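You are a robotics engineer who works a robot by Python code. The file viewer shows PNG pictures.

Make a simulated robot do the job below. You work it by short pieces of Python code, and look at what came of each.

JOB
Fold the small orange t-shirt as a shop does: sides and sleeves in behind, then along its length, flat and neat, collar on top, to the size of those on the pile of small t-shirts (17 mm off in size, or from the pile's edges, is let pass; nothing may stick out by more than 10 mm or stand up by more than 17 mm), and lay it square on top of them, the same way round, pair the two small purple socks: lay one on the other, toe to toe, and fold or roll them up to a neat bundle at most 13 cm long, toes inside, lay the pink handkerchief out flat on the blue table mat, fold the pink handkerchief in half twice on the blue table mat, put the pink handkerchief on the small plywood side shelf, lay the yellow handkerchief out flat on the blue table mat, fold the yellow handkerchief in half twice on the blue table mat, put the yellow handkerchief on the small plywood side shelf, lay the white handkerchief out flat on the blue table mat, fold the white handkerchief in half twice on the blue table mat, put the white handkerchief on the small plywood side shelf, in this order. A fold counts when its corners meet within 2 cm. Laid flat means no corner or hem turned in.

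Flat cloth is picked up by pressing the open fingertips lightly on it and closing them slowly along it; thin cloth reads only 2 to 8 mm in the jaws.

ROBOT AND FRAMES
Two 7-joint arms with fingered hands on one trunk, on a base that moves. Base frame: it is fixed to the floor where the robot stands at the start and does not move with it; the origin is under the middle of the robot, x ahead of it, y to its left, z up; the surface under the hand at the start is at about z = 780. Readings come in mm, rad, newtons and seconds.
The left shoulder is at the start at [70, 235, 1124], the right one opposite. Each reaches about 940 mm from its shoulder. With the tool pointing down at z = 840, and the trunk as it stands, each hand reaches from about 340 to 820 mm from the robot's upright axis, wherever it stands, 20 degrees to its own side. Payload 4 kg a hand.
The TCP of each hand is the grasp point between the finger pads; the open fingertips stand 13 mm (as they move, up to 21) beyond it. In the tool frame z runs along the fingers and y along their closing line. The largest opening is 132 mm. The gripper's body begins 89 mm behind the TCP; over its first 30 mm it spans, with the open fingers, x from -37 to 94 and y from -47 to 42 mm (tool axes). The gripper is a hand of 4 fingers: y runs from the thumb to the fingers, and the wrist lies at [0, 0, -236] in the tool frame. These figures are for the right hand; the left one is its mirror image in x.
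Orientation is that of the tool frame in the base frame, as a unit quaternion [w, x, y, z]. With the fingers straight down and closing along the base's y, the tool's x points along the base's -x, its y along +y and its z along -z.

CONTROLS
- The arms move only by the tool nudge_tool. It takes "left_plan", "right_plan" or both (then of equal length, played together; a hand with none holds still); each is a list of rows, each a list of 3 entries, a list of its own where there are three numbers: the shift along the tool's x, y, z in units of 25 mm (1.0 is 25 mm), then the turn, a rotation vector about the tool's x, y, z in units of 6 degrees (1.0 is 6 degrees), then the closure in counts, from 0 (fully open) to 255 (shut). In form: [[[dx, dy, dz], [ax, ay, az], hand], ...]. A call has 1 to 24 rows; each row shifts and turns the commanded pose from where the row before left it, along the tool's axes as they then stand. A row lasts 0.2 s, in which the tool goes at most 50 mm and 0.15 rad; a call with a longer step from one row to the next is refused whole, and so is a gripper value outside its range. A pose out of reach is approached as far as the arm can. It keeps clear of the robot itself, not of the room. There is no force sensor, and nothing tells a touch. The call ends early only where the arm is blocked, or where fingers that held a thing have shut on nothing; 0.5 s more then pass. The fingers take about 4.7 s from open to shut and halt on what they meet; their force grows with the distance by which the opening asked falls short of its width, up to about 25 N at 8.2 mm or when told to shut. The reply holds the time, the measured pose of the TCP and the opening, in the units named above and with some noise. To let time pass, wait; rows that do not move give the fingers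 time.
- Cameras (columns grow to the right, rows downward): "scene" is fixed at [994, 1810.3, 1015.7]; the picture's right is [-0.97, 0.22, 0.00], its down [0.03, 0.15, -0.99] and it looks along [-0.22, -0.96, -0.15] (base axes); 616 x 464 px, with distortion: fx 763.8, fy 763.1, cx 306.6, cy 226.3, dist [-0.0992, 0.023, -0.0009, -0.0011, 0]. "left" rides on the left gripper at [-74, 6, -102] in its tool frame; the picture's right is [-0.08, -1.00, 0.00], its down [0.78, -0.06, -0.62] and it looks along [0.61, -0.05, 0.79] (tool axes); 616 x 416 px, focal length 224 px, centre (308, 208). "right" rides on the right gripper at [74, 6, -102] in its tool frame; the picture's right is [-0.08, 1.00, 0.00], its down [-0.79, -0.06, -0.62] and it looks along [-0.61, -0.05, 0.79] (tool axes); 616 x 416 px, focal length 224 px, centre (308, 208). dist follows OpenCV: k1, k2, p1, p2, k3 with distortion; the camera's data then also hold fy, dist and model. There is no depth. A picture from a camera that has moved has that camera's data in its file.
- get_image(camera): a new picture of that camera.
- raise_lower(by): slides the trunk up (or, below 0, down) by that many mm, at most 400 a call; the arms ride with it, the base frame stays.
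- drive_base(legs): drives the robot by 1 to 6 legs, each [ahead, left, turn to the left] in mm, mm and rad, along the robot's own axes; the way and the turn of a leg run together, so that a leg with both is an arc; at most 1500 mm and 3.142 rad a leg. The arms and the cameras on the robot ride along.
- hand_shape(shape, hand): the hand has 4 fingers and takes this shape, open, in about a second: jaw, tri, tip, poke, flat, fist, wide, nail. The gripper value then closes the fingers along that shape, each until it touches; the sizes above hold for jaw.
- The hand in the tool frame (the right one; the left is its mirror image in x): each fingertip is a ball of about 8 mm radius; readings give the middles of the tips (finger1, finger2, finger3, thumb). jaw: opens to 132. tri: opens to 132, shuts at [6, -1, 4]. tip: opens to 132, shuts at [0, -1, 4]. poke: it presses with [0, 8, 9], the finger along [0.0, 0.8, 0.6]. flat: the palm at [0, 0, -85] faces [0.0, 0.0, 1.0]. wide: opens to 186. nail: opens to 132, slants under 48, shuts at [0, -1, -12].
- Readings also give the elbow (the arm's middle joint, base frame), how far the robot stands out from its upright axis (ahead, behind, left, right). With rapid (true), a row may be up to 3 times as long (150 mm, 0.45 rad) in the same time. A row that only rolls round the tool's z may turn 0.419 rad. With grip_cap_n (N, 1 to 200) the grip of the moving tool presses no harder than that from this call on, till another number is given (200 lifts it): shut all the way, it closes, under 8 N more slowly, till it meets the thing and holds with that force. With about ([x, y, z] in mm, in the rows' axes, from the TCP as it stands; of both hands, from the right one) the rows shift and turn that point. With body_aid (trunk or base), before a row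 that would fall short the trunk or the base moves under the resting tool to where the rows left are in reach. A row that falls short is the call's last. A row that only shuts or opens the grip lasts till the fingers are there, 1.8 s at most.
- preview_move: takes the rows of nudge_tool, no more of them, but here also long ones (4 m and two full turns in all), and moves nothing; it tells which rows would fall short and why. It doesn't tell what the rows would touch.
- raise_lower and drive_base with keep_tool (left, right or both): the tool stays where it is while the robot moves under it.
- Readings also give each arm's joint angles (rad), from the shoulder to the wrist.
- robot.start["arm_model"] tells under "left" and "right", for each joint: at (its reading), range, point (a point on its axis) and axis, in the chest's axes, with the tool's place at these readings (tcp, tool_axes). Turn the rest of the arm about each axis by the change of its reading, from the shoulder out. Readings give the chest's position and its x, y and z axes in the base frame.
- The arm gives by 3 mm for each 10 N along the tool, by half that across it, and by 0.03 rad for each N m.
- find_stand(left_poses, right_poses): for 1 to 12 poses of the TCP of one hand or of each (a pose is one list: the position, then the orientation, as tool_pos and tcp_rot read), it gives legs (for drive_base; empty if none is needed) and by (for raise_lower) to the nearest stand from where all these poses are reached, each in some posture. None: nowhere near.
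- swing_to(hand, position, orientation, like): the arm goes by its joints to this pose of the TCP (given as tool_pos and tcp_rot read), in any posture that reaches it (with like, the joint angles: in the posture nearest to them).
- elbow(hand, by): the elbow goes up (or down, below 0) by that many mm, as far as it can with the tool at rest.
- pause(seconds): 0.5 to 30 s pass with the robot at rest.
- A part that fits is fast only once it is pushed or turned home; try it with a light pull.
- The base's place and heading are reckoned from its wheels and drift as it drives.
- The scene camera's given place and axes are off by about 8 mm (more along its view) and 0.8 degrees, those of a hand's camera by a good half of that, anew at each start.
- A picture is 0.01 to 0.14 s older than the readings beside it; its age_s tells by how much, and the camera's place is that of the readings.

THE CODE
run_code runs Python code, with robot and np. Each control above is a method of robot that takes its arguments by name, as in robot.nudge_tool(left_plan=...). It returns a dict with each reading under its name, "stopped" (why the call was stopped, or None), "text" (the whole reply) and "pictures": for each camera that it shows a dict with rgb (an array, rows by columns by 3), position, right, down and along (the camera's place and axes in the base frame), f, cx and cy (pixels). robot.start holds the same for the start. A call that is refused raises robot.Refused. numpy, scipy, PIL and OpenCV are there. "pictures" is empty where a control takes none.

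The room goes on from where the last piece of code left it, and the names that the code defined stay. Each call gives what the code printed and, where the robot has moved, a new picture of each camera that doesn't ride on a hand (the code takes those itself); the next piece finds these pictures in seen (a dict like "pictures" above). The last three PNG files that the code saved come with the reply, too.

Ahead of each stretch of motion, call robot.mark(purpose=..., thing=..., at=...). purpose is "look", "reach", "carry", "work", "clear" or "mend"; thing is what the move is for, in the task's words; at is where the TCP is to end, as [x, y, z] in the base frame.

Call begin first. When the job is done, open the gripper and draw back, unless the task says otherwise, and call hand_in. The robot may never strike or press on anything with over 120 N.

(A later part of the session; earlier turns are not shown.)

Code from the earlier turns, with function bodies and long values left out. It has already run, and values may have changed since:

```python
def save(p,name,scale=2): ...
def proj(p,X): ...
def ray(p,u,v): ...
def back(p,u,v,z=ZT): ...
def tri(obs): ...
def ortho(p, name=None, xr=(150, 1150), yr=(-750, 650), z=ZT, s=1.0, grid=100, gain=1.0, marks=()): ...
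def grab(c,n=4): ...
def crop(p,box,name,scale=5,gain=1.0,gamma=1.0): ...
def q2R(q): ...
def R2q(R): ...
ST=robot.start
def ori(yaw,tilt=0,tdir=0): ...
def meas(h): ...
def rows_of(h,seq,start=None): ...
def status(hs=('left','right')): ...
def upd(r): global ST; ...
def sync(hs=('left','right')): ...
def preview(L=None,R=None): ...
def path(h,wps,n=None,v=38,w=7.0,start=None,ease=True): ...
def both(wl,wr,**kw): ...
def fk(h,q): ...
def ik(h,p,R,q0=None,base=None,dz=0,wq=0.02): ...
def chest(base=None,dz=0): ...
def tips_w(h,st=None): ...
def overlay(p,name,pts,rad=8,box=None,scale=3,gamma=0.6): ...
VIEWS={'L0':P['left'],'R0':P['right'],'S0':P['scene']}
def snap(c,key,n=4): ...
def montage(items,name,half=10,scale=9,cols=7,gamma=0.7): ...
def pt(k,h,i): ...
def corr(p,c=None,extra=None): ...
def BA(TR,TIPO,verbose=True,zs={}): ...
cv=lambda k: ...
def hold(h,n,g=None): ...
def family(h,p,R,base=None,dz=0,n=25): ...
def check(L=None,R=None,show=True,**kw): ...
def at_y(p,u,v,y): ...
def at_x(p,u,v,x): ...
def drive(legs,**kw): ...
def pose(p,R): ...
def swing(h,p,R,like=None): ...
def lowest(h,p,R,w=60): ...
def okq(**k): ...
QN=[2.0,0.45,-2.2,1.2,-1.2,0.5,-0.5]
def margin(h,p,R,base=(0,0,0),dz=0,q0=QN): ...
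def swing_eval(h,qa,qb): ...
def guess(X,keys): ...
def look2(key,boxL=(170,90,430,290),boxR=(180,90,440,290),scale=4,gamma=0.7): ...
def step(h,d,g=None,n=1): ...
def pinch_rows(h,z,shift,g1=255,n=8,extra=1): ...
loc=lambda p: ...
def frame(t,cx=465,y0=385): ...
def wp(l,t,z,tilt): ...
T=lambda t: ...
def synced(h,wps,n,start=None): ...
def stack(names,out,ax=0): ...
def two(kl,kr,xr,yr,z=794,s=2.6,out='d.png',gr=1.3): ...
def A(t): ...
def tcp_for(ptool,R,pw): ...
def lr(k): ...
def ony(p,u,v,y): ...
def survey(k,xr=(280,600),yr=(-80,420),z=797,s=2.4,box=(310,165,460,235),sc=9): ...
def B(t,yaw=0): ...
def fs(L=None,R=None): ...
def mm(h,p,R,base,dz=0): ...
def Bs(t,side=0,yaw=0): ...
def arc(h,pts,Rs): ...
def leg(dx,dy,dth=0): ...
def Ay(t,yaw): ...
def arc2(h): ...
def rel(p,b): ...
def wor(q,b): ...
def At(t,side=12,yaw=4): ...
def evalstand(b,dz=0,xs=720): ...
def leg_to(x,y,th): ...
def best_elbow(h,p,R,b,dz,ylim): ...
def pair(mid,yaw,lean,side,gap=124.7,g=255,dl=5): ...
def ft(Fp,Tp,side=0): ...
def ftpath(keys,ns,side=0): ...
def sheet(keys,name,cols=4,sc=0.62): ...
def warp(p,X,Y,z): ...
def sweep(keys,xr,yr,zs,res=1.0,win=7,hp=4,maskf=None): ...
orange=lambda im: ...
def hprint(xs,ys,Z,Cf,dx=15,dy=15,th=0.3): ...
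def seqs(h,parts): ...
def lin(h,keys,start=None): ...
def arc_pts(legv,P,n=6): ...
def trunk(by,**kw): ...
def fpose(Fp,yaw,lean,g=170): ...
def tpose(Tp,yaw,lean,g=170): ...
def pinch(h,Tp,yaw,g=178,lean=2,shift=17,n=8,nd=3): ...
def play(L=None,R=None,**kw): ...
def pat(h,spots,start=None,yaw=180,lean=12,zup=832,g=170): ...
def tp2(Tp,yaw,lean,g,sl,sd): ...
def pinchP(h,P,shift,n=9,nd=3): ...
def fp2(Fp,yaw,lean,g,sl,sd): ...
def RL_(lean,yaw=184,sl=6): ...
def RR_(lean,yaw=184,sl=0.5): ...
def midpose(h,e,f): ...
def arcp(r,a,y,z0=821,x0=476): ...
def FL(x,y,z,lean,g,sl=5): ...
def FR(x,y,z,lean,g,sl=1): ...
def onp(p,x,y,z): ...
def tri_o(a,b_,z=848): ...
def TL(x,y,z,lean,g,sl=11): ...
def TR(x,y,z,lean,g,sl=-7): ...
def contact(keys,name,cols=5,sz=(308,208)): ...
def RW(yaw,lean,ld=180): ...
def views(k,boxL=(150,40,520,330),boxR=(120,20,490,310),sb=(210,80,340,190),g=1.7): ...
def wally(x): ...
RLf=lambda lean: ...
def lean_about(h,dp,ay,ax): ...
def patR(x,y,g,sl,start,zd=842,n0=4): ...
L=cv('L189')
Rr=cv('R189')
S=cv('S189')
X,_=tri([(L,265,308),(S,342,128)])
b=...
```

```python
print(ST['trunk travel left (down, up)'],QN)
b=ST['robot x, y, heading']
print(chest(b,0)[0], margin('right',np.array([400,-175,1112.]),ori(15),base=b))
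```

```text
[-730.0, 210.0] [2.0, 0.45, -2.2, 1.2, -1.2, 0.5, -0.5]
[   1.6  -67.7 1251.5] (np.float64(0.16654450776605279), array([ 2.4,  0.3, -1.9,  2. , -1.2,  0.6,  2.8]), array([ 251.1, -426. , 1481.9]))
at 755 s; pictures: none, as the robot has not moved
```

```python
for b in [(-23,-58,-0.157),(-60,-20,-0.35),(-40,20,-0.45),(-60,0,-0.4),(-30,0,-0.5)]:
  for dz in (0,-90):
    print(b,dz,[mm('right',np.array(p,float),ori(yw),b,dz) for p,yw in [((326,-168,1084),10),((326,-168,1084),0),((326,-168,1084),-10),((400,-200,1020),-5),((480,-200,930),5),((590,-156,805),20)]],
      'L toe',[mm('left',np.array((325,-112,795.)),ori(yw),b,dz) for yw in (145,180)],'L cuff',mm('left',np.array((600,-150,795.)),ori(200),b,dz),'R cuff',mm('right',np.array((600,-150,795.)),ori(200),b,dz))
```

```text
(-23, -58, -0.157) 0 [-0.27, -0.62, -0.98, -0.24, 0.23, 0.32] L toe [0.35, 0.35] L cuff 0.32 R cuff 0.25
(-23, -58, -0.157) -90 [-0.05, -0.4, -0.74, -0.16, 0.21, 0.35] L toe [0.35, 0.35] L cuff 0.35 R cuff 0.3
(-60, -20, -0.35) 0 [0.14, 0.0, -0.3, 0.12, 0.35, -0.27] L toe [0.35, 0.35] L cuff 0.35 R cuff -0.38
(-60, -20, -0.35) -90 [0.22, 0.06, -0.09, 0.15, 0.35, -0.16] L toe [0.35, 0.35] L cuff 0.35 R cuff -0.26
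(-40, 20, -0.45) 0 [0.23, 0.07, -0.1, 0.2, 0.35, -0.32] L toe [0.35, 0.35] L cuff 0.35 R cuff -0.43
(-40, 20, -0.45) -90 [0.31, 0.15, 0.0, 0.23, 0.35, -0.21] L toe [0.35, 0.35] L cuff 0.35 R cuff -0.31
(-60, 0, -0.4) 0 [0.21, 0.05, -0.14, 0.18, 0.35, -0.37] L toe [0.35, 0.35] L cuff 0.35 R cuff -0.48
(-60, 0, -0.4) -90 [0.28, 0.13, 0.0, 0.21, 0.35, -0.25] L toe [0.35, 0.35] L cuff 0.35 R cuff -0.35
(-30, 0, -0.5) 0 [0.2, 0.04, -0.16, 0.18, 0.29, -0.47] L toe [0.35, 0.35] L cuff 0.42 R cuff -0.58
(-30, 0, -0.5) -90 [0.28, 0.12, 0.0, 0.21, 0.29, -0.36] L toe [0.26, 0.26] L cuff 0.35 R cuff -0.46
at 755 s; pictures: none, as the robot has not moved
```

```python
b=ST['robot x, y, heading']
for tl,td in [(15,180),(25,180),(35,180),(25,150),(25,120),(25,210),(25,90)]:
    print(tl,td,[mm('right',np.array(p,float),ori(yw,tl,td),b,0) for p,yw in [((335,-168,1080),15),((335,-168,1080),5),((335,-168,1080),-5),((335,-168,1080),-15),((400,-200,1020),-5),((400,-200,1020),-15),((480,-200,930),5)]])
```

```text
15 180 [0.12, 0.0, -0.33, -0.67, 0.01, -0.19, 0.35]
25 180 [0.24, 0.08, -0.04, -0.35, 0.14, 0.0, 0.22]
35 180 [0.35, 0.21, 0.06, -0.04, 0.24, 0.16, -0.09]
25 150 [0.22, 0.06, -0.11, -0.45, 0.14, 0.0, 0.35]
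25 120 [0.18, 0.01, -0.24, -0.6, 0.11, 0.0, 0.35]
25 210 [0.21, 0.05, -0.08, -0.39, 0.08, 0.0, 0.16]
25 90 [0.12, -0.06, -0.4, -0.75, 0.07, -0.11, 0.35]
at 755 s; pictures: none, as the robot has not moved
```

```python
robot.mark(purpose='carry',thing='second small purple sock',at=[338,-170,1100])
play(R=path('right',[((338,-170,1100),ori(8,28,180),255)],n=6))
snap('left','L190',n=6); snap('right','R190',n=6); snap('scene','S190',n=10)
crop(VIEWS['L190'],(160,140,400,390),'l.png',scale=4,gain=1.8,gamma=0.8)
crop(VIEWS['R190'],(200,0,520,260),'r.png',scale=3.5,gain=1.9,gamma=0.8)
crop(VIEWS['S190'],(270,50,430,210),'s.png',scale=6,gamma=0.7)
```

```text
right pos [ 338.6 -171.5 1100.4] err [ 0.6 -1.5  0.4] rot err deg [0.  0.2 0.2] w 0.0 g 255 
   q [2.274, 0.22, -2.039, 1.834, -1.232, 1.063, 2.759] elbow [267.0, -396.0, 1463.0] 
   tips [[23.2, -11.4, -1.0], [-0.1, 18.0, 9.8], [-22.9, -10.0, -1.2], [0.4, 5.7, 0.0]]
t 756.3 base [-22.7, -58.3, -0.157] chest [-13.7, -53.9, 1252.2] stopped None
at 763 s; pictures: scene, l.png, r.png, s.png
```

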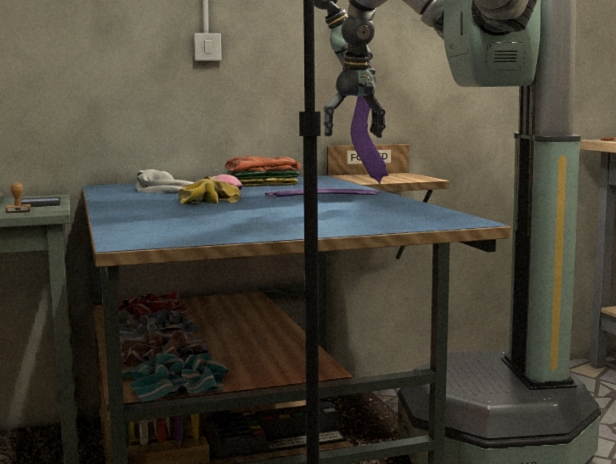

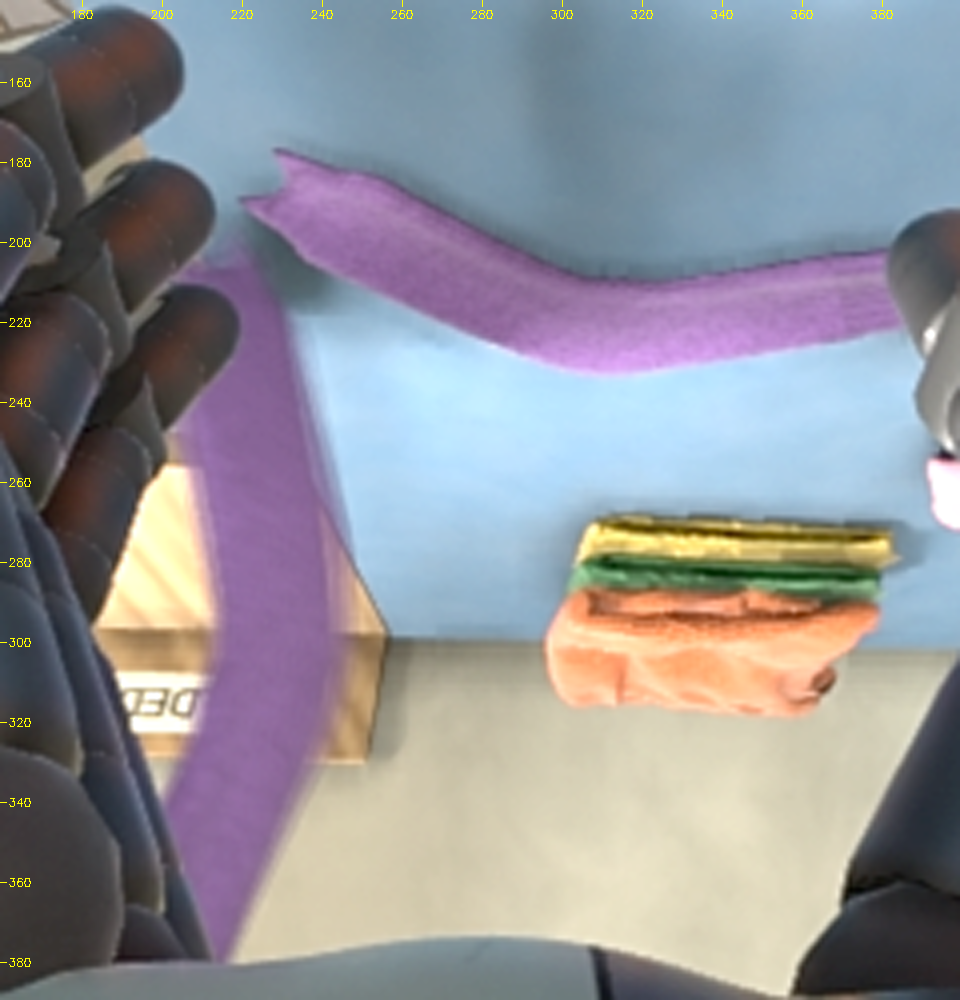

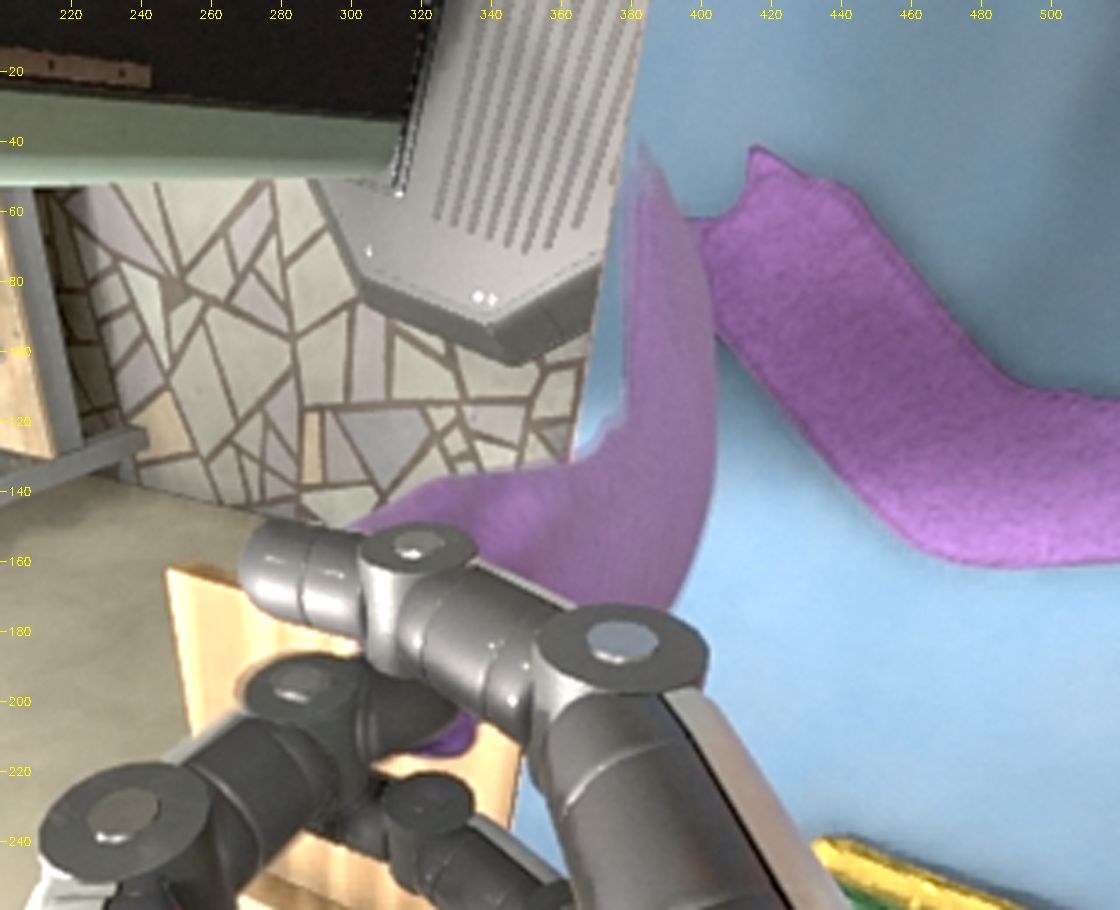

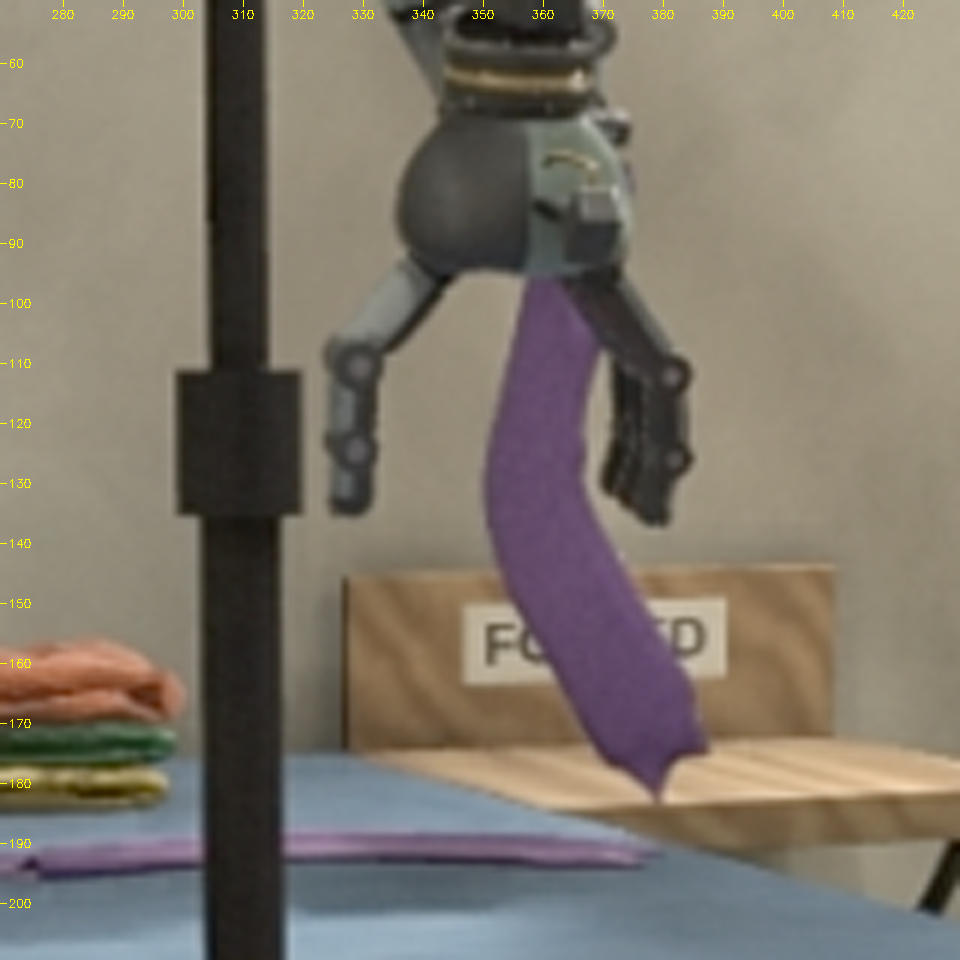

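```python
snap('left','L190',n=6); snap('right','R190',n=6); snap('scene','S190',n=10)
crop(VIEWS['L190'],(170,160,330,340),'l.png',scale=6,gain=1.8,gamma=0.8)
crop(VIEWS['R190'],(340,20,500,180),'r.png',scale=6,gain=1.9,gamma=0.8)
crop(VIEWS['S190'],(320,110,410,200),'s.png',scale=10,gamma=0.7)
```

```text
at 763 s; pictures: l.png, r.png, s.png
```

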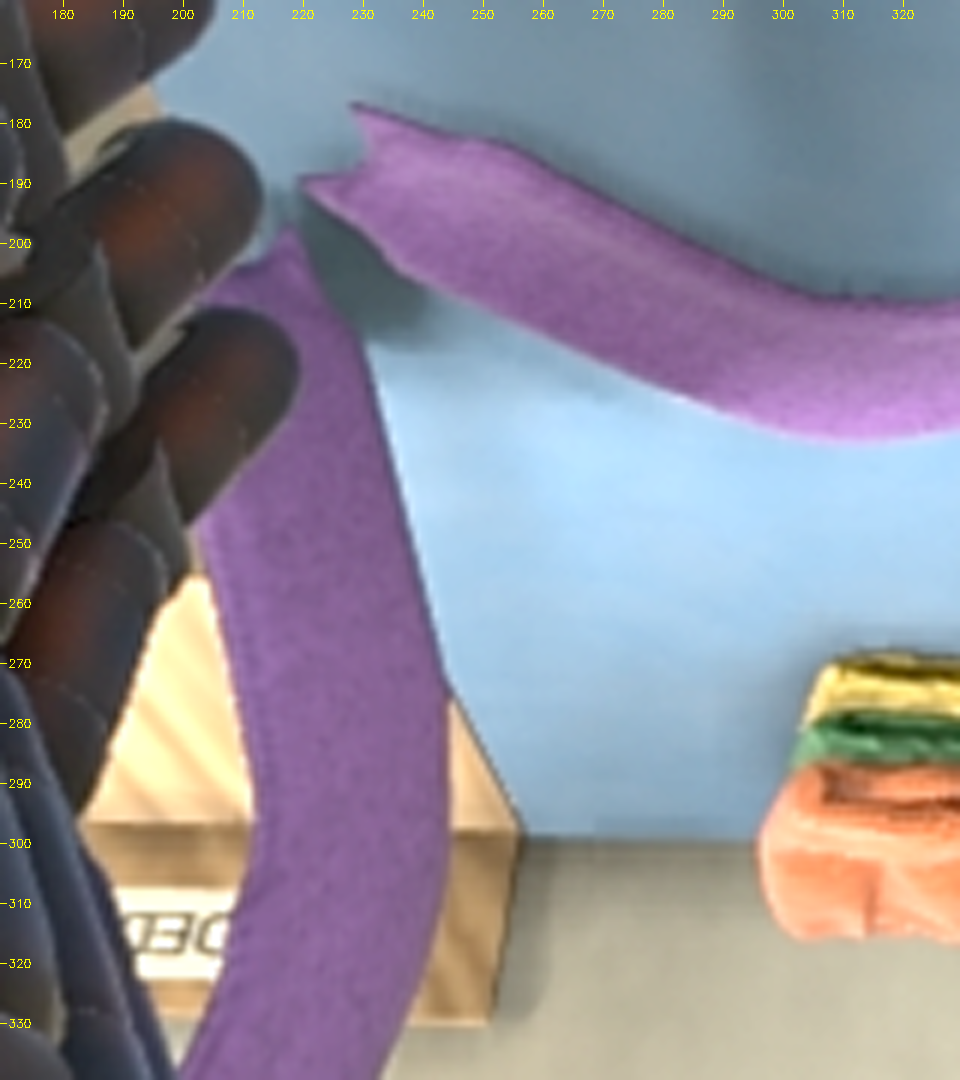

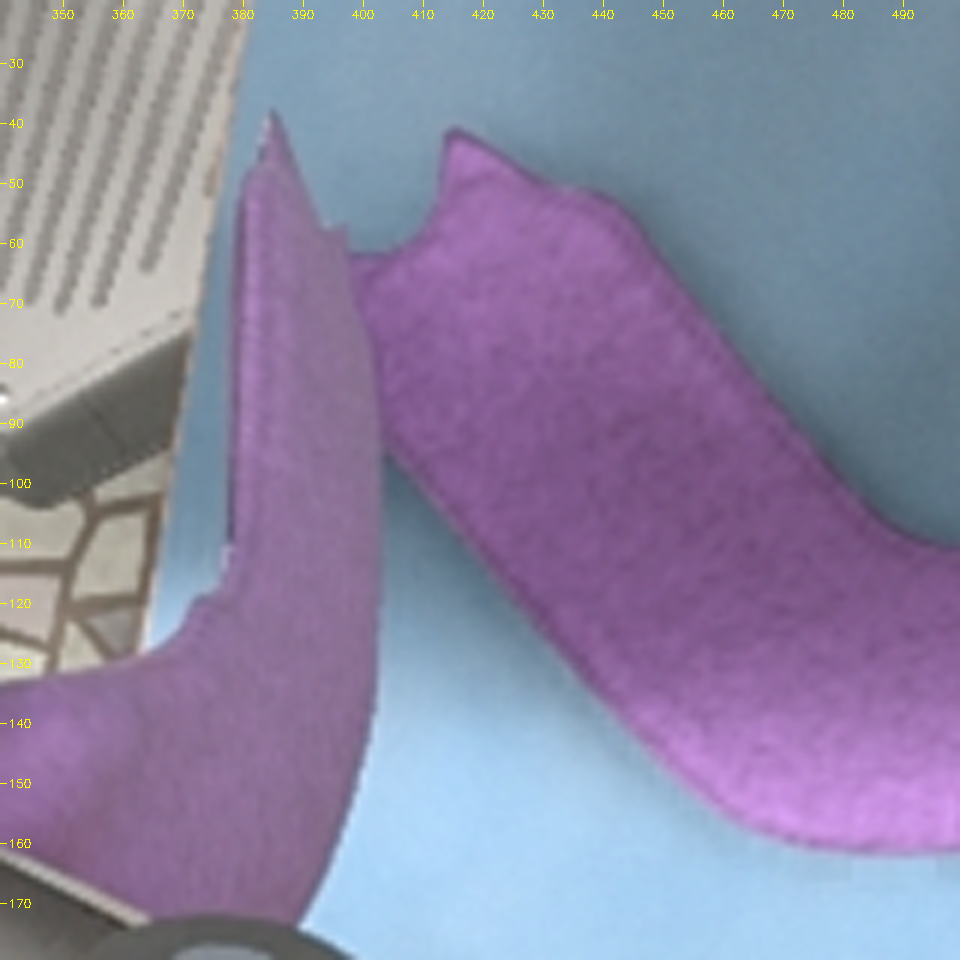

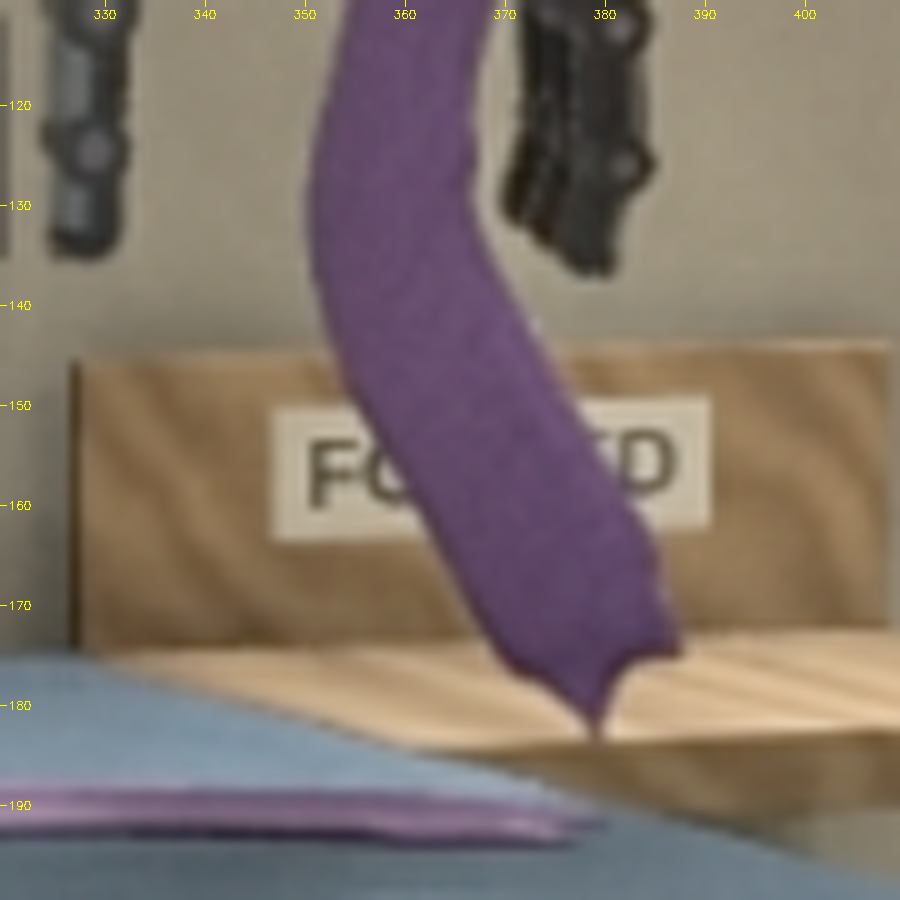

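```python
print(tri([(cv('L190'),218,197.5),(cv('R190'),396.5,57.5),(cv('S190'),380,185)]),tri([(cv('L190'),219.5,189),(cv('R190'),397,62),(cv('S190'),381,193.5)]))
robot.mark(purpose='carry',thing='second small purple sock',at=[420,-196,1010])
s=lin('right',[((338,-171,1079),ori(8,28,180),255,3)])
s+=path('right',[((362,-182,1058),ori(6,27,180),255),((420,-196,1010),ori(4,25,180),255)],n=7,start=s[-1])
play(R=s)
snap('left','L191',n=6); snap('right','R191',n=6); snap('scene','S191',n=10)
crop(VIEWS['L191'],(180,140,420,390),'l.png',scale=4,gain=1.8,gamma=0.8)
crop(VIEWS['R191'],(200,0,560,260),'r.png',scale=3.2,gain=1.9,gamma=0.8)
crop(VIEWS['S191'],(250,80,410,210),'s.png',scale=6,gamma=0.7)
```

```text
(array([ 316.8, -115.5,  808.3]), [array([ 0.9, -2.1]), array([-0.1,  1.9]), array([ 0.6, -1. ])]) (array([ 312.8, -121.4,  784.4]), [array([ 1.8, -1.9]), array([-1.5,  1.1]), array([ 0.2, -1. ])])
right pos [ 420.4 -196.5 1010.3] err [ 0.4 -0.5  0.3] rot err deg [-0.   0.   0.1] w 0.0 g 255 
   q [2.11, 0.115, -2.231, 1.576, -1.173, 0.935, 2.644] elbow [308.1, -368.9, 1411.8] 
   tips [[23.2, -11.4, -1.0], [-0.1, 18.0, 9.8], [-23.4, -10.6, -1.7], [-0.3, 5.1, -0.2]]
t 765.1 base [-22.7, -58.3, -0.157] chest [-13.8, -53.8, 1252.2] stopped None
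at 765 s; pictures: scene, l.png, r.png, s.png
```

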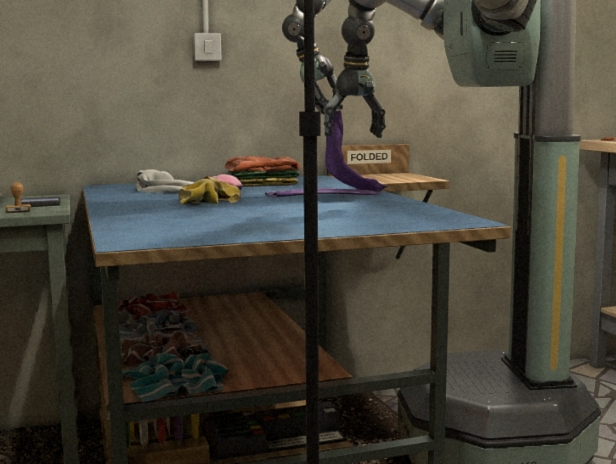

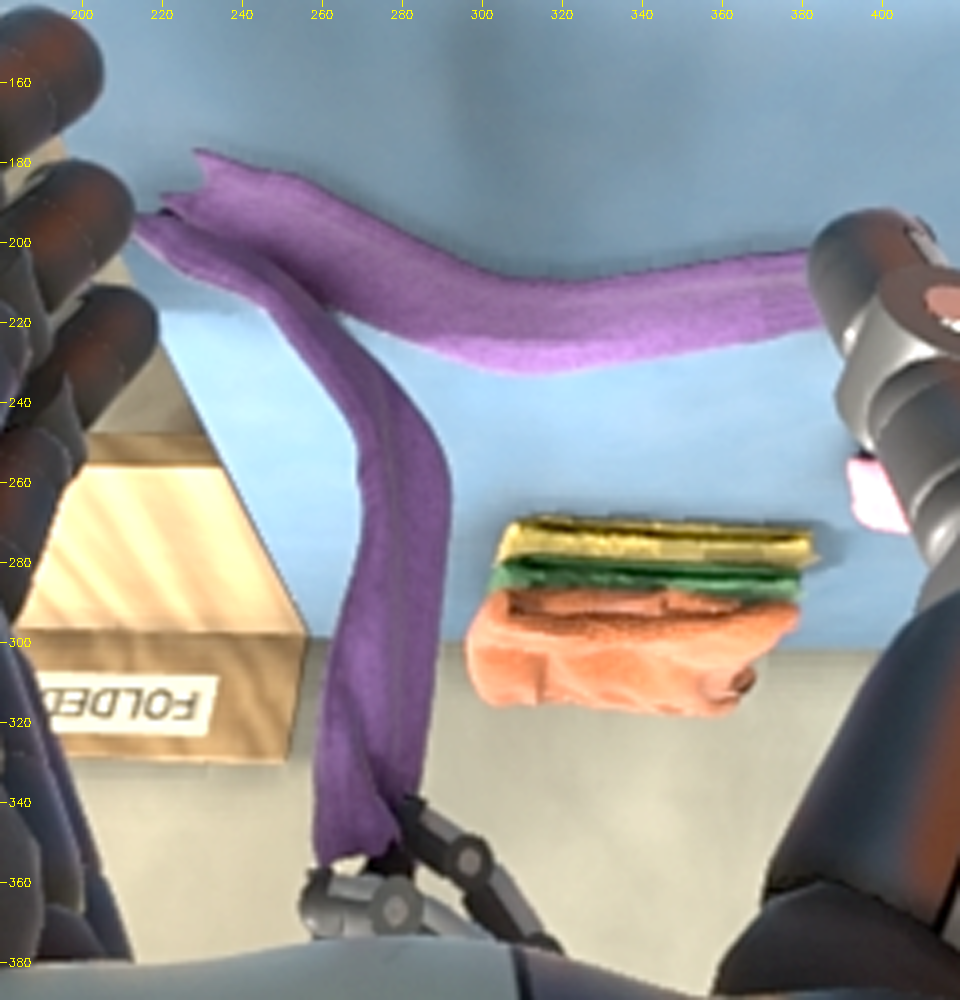

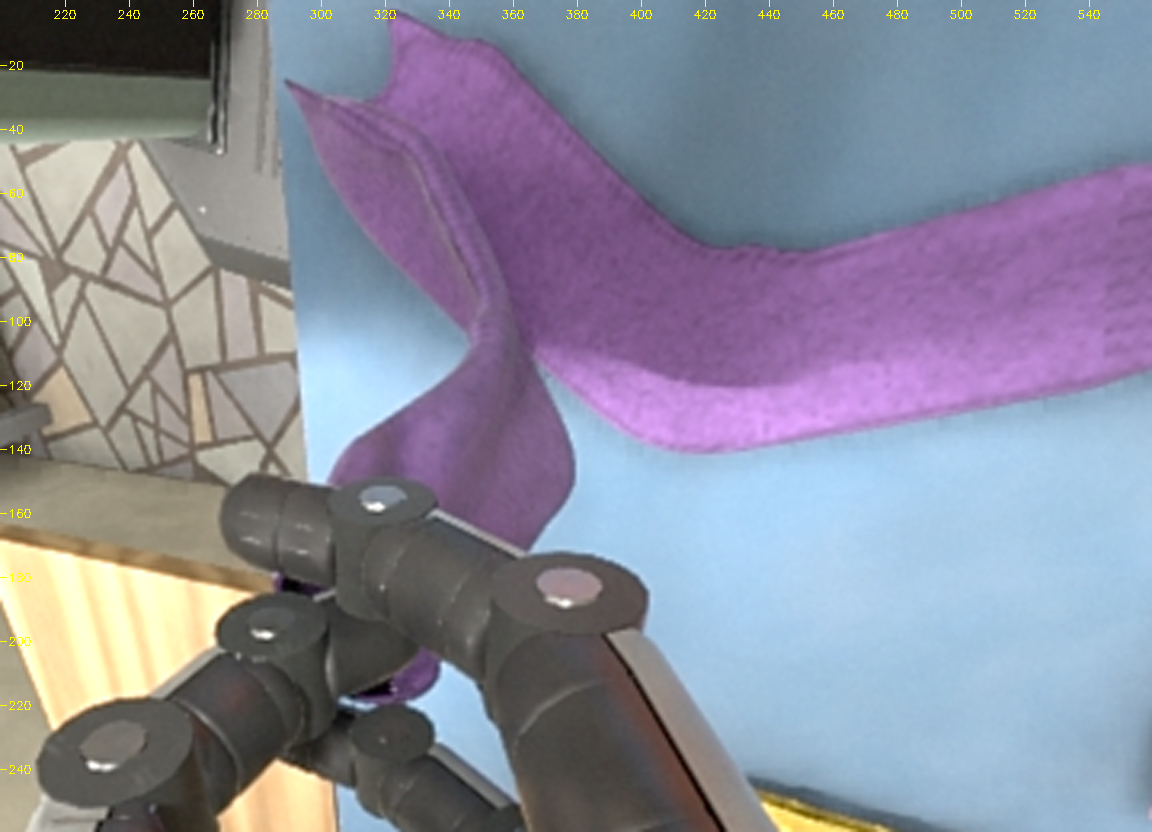

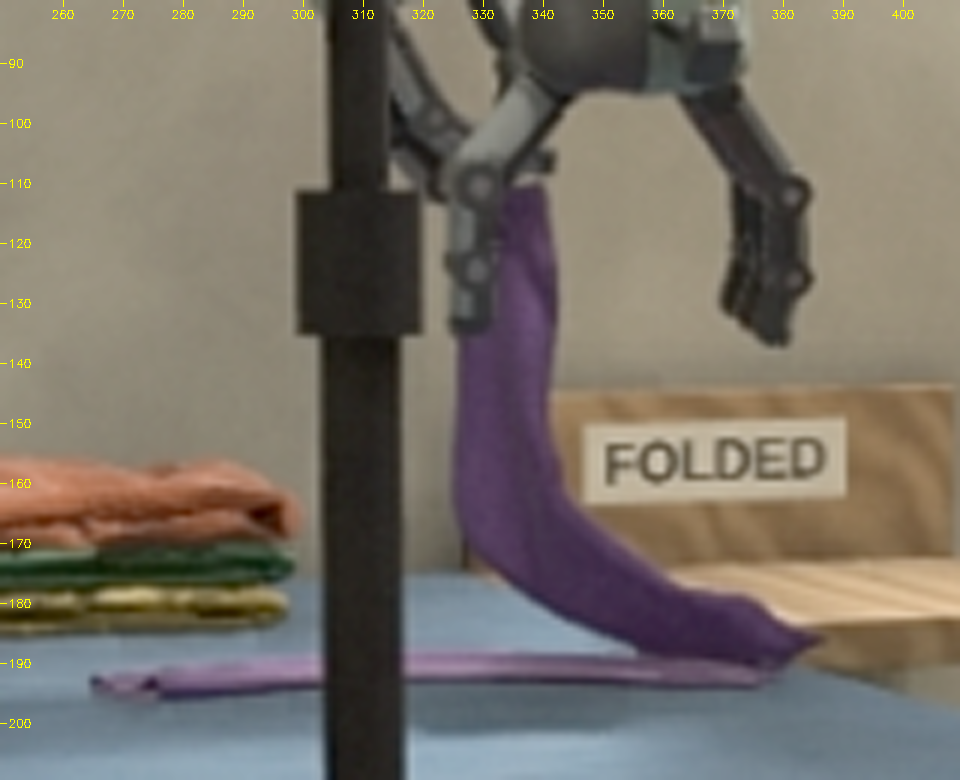

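```python
robot.mark(purpose='carry',thing='second small purple sock',at=[512,-178,918])
play(R=path('right',[((470,-188,963),ori(4,24,180),255),((512,-178,918),ori(8,22,186),255)],n=7))
def v3(k,bl=(180,140,420,390),br=(100,0,560,280),bs=(250,100,410,210)):
    snap('left','L'+k,n=6); snap('right','R'+k,n=6); snap('scene','S'+k,n=10)
    crop(VIEWS['L'+k],bl,'l.png',scale=4,gain=1.7,gamma=0.8)
    crop(VIEWS['R'+k],br,'r.png',scale=2.6,gain=1.8,gamma=0.8)
    crop(VIEWS['S'+k],bs,'s.png',scale=6,gamma=0.7)
v3('192')
```

```text
right pos [ 511.7 -178.   919.1] err [-0.3 -0.   1.1] rot err deg [-0.2  0.3 -0. ] w 0.0 g 255 
   q [1.852, -0.183, -2.429, 1.023, -1.19, 0.991, 2.358] elbow [346.0, -275.0, 1320.9] 
   tips [[23.2, -11.4, -1.0], [-0.1, 18.0, 9.8], [-23.4, -10.6, -1.7], [-0.3, 5.1, -0.2]]
t 767.2 base [-22.7, -58.3, -0.157] chest [-13.4, -53.4, 1252.3] stopped None
at 767 s; pictures: scene, l.png, r.png, s.png
```

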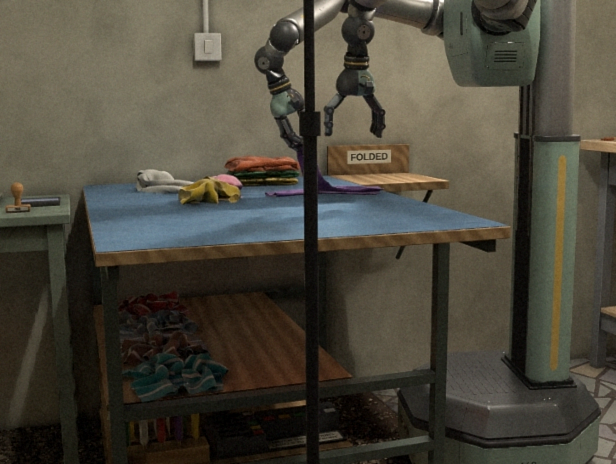

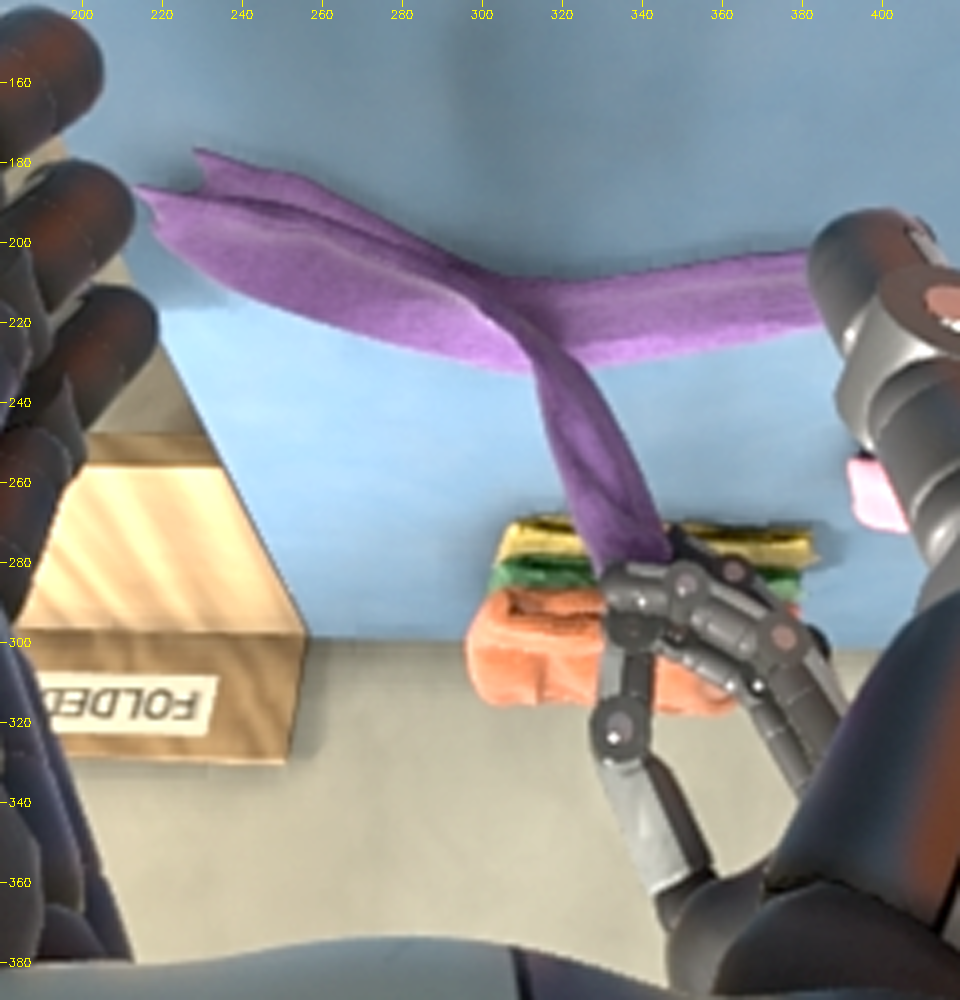

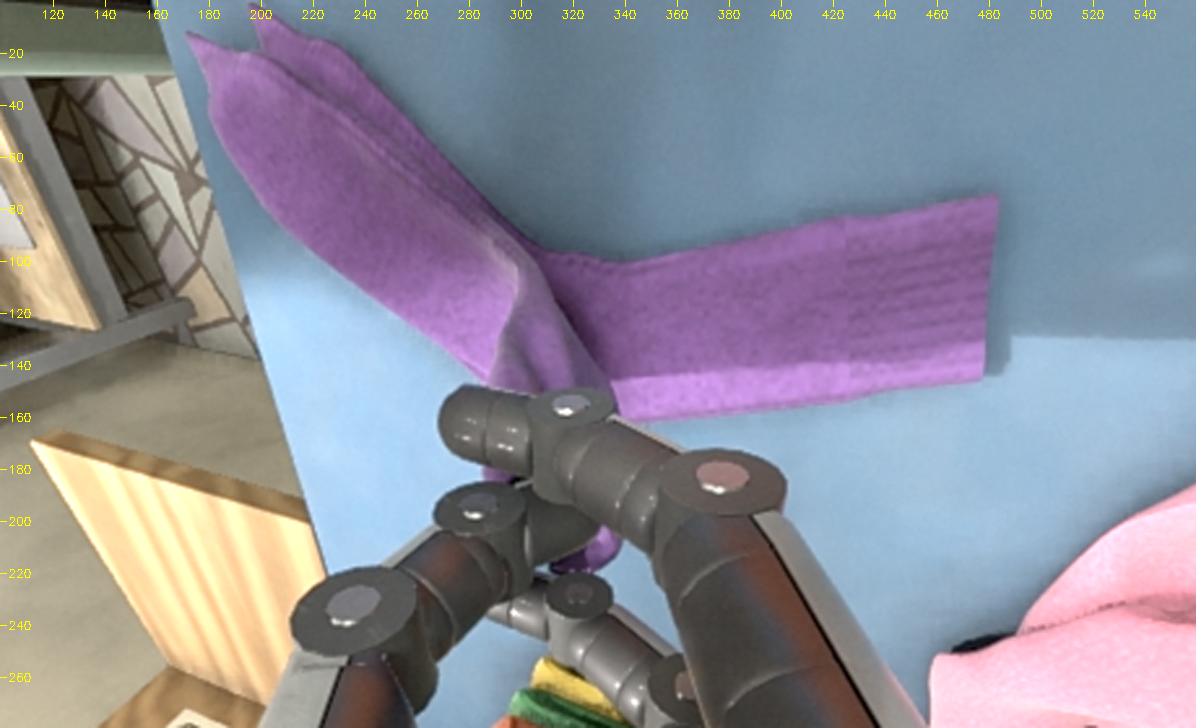

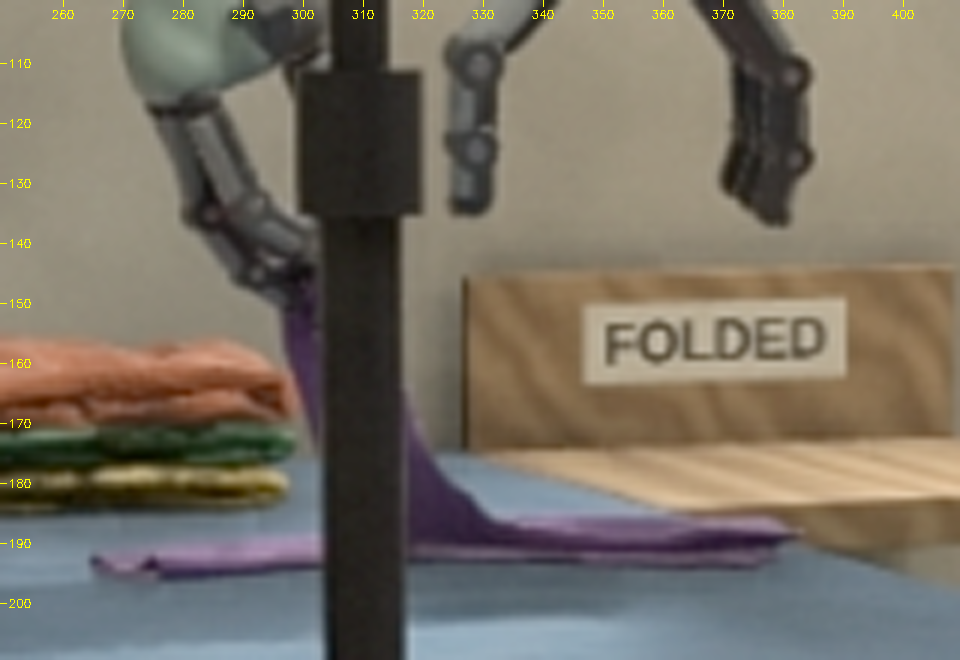

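```python
two('L192','R192',(270,660),(-280,-60),z=795,s=2.8)
for u,v,z in [(213,185.5,797),(228,176.5,788)]: print(back(cv('L192'),u,v,z))
print(tri([(cv('L192'),213,185.5),(cv('R192'),172,12),(cv('S192'),385.5,190)]))
print(tri([(cv('L192'),228,176.5),(cv('R192'),196,1)]))
```

```text
[ 306.9 -106.3  797. ]
[330.1 -93.7 788. ]
(array([ 306.5, -105.5,  794.3]), [array([ 0.1, -1.6]), array([0.3, 1.9]), array([-0. , -0.6])])
(array([330.3, -94.6, 785.8]), [array([ 0.6, -0.5]), array([-1.2,  0.5])])
at 767 s; pictures: _a.png, _b.png
```

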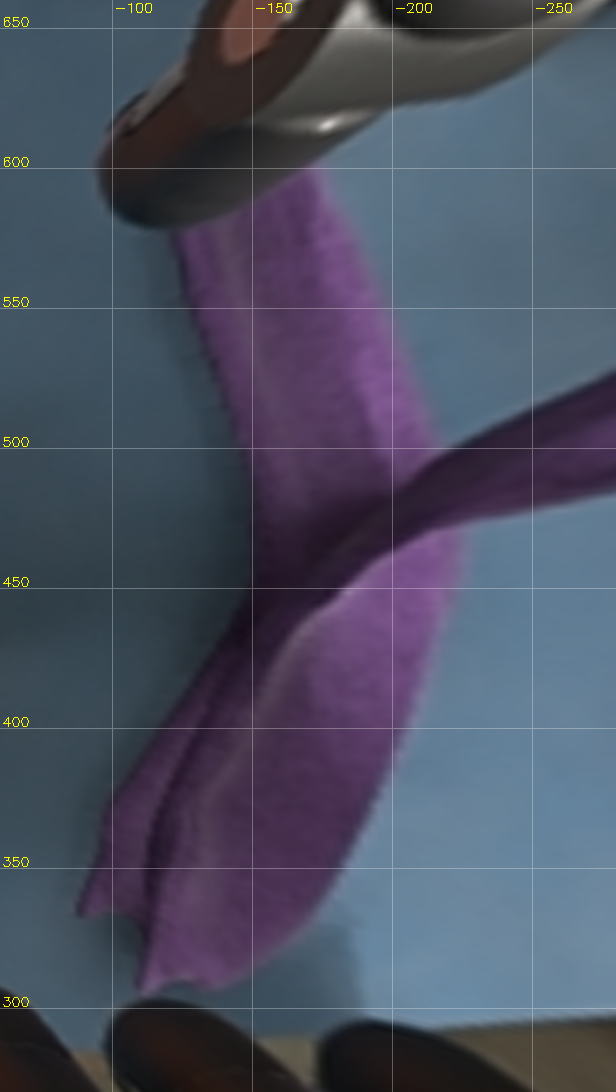

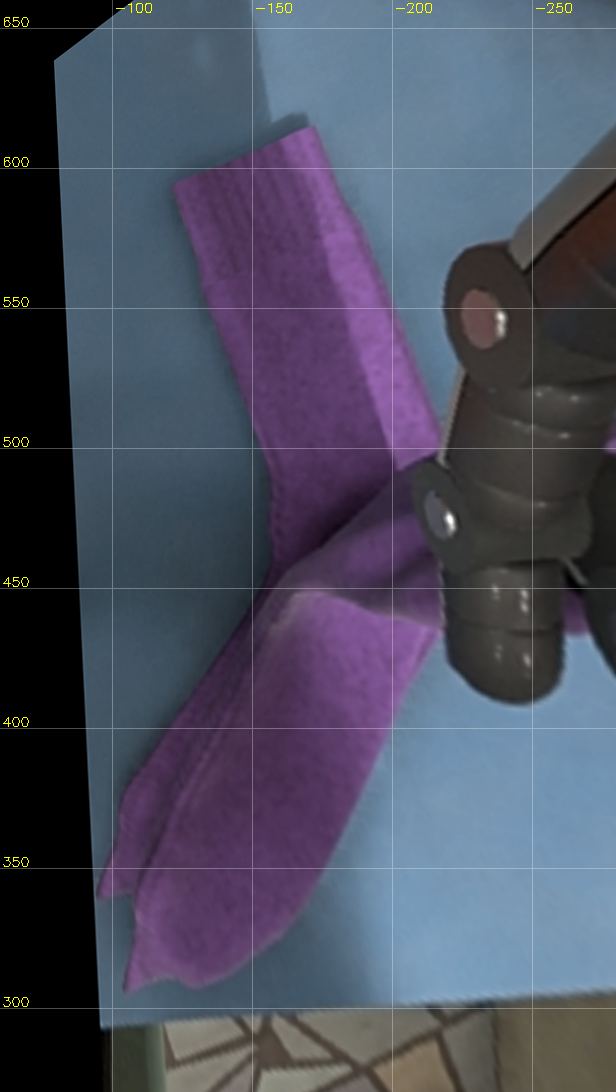

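```python
b=ST['robot x, y, heading']
print([mm('right',np.array(p,float),R,b) for p,R in [((560,-152,885),ori(14,10,190)),((590,-141,845),ori(20,2,200)),((594,-150,808),ori(20,0,200))]])
robot.mark(purpose='carry',thing='second small purple sock',at=[590,-141,845])
play(R=path('right',[((562,-152,885),ori(14,10,190),255),((590,-141,845),ori(20,2,200),255)],n=8))
v3('193')
two('L193','R193',(270,660),(-280,-60),z=795,s=2.8)
```

```text
[0.23, 0.25, 0.29]
right pos [ 590.  -141.3  845.4] err [ 0.  -0.3  0.4] rot err deg [-0.2  0.   0.1] w 0.0 g 255 
   q [1.653, -0.145, -2.192, 0.918, -1.114, 0.45, 2.194] elbow [354.2, -284.0, 1260.0] 
   tips [[23.2, -11.4, -1.0], [-0.1, 18.0, 9.8], [-23.4, -10.6, -1.7], [0.5, 5.6, 0.3]]
t 769.4 base [-22.7, -58.3, -0.157] chest [-13.3, -53.5, 1252.3] stopped None
at 769 s; pictures: scene, s.png, _a.png, _b.png
```

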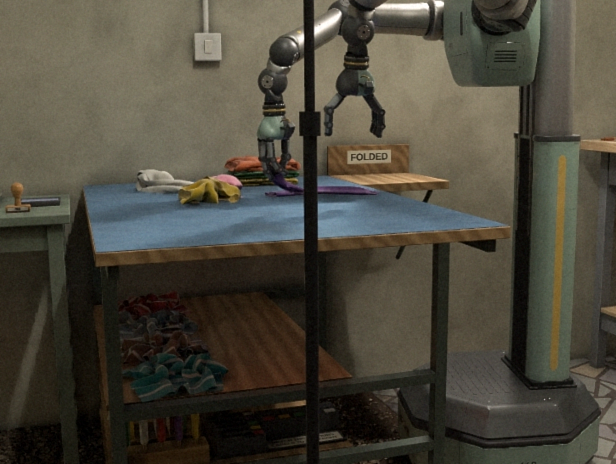

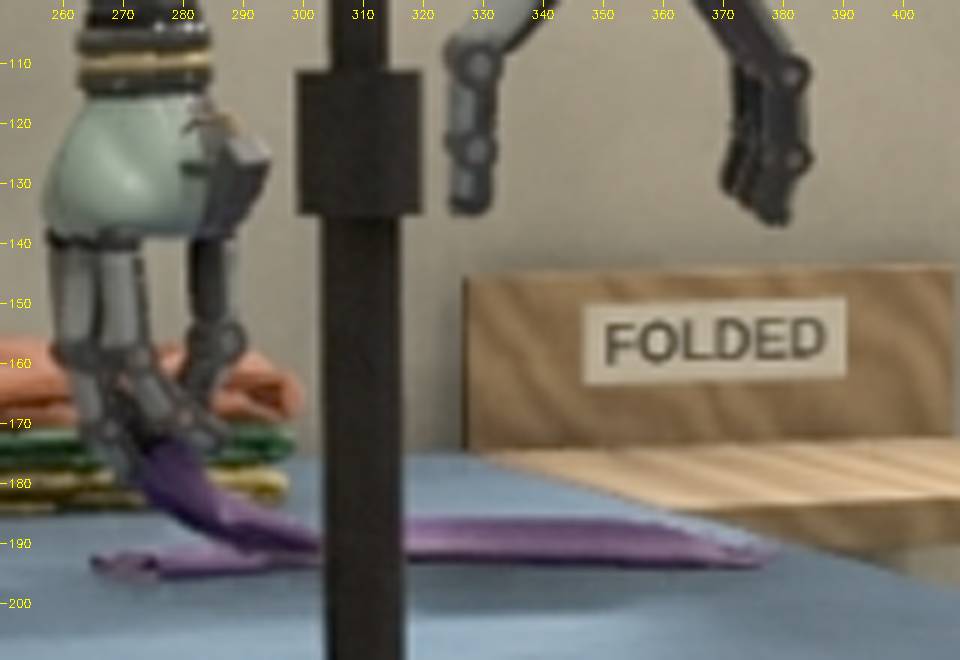

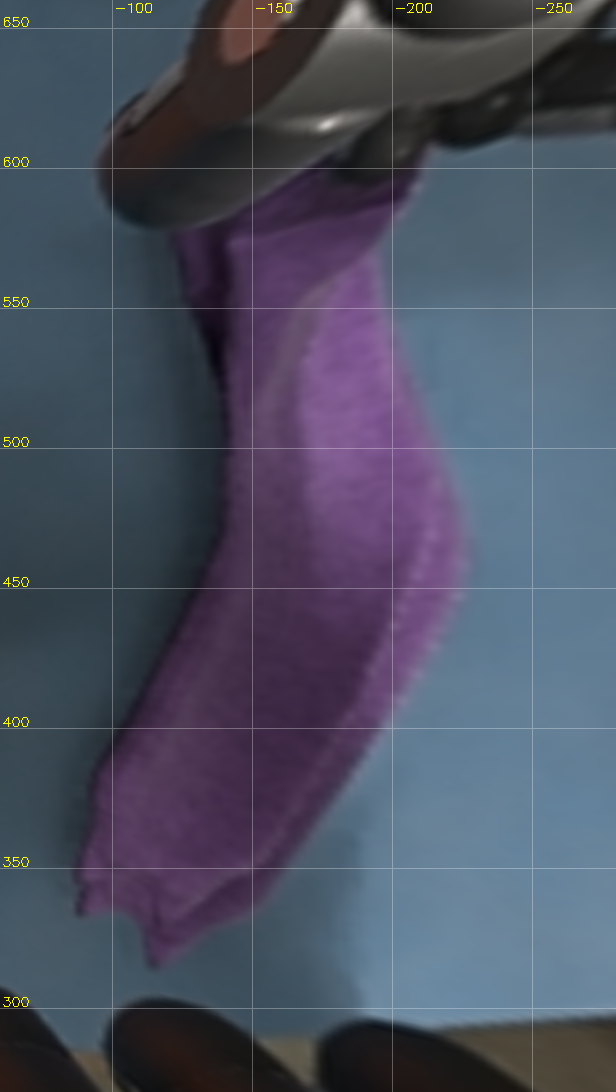

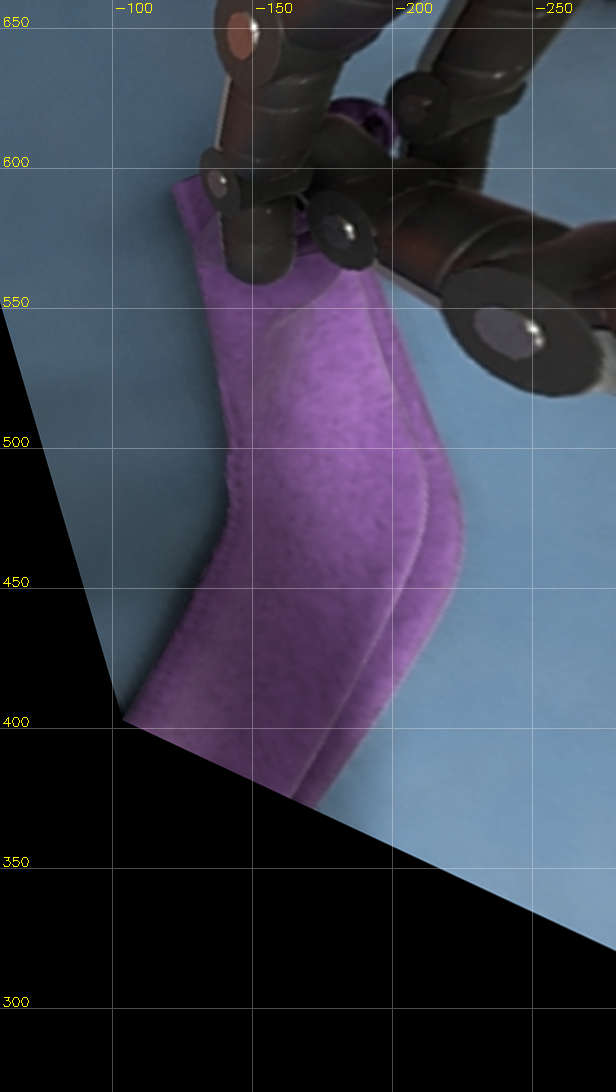

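```python
robot.mark(purpose='carry',thing='second small purple sock',at=[586,-160,810])
play(R=path('right',[((588,-155,826),ori(20,3,200),255),((585,-161,812),ori(20,3,200),255)],n=5))
v3('194',bl=(200,160,420,260))
two('L194','R194',(270,660),(-280,-60),z=797,s=2.8)
```

```text
right pos [ 584.9 -161.8  812.7] err [-0.1 -0.8  0.7] rot err deg [-0.1  0.2  0. ] w 0.0 g 255 
   q [1.573, -0.122, -2.175, 0.862, -1.129, 0.407, 2.122] elbow [354.0, -291.9, 1234.2] 
   tips [[23.2, -11.4, -1.0], [-0.1, 18.0, 9.8], [-23.4, -10.6, -1.7], [-0.4, 6.6, 0.4]]
t 770.7 base [-22.7, -58.3, -0.157] chest [-13.3, -53.6, 1252.7] stopped None
at 771 s; pictures: scene, s.png, _a.png, _b.png
```

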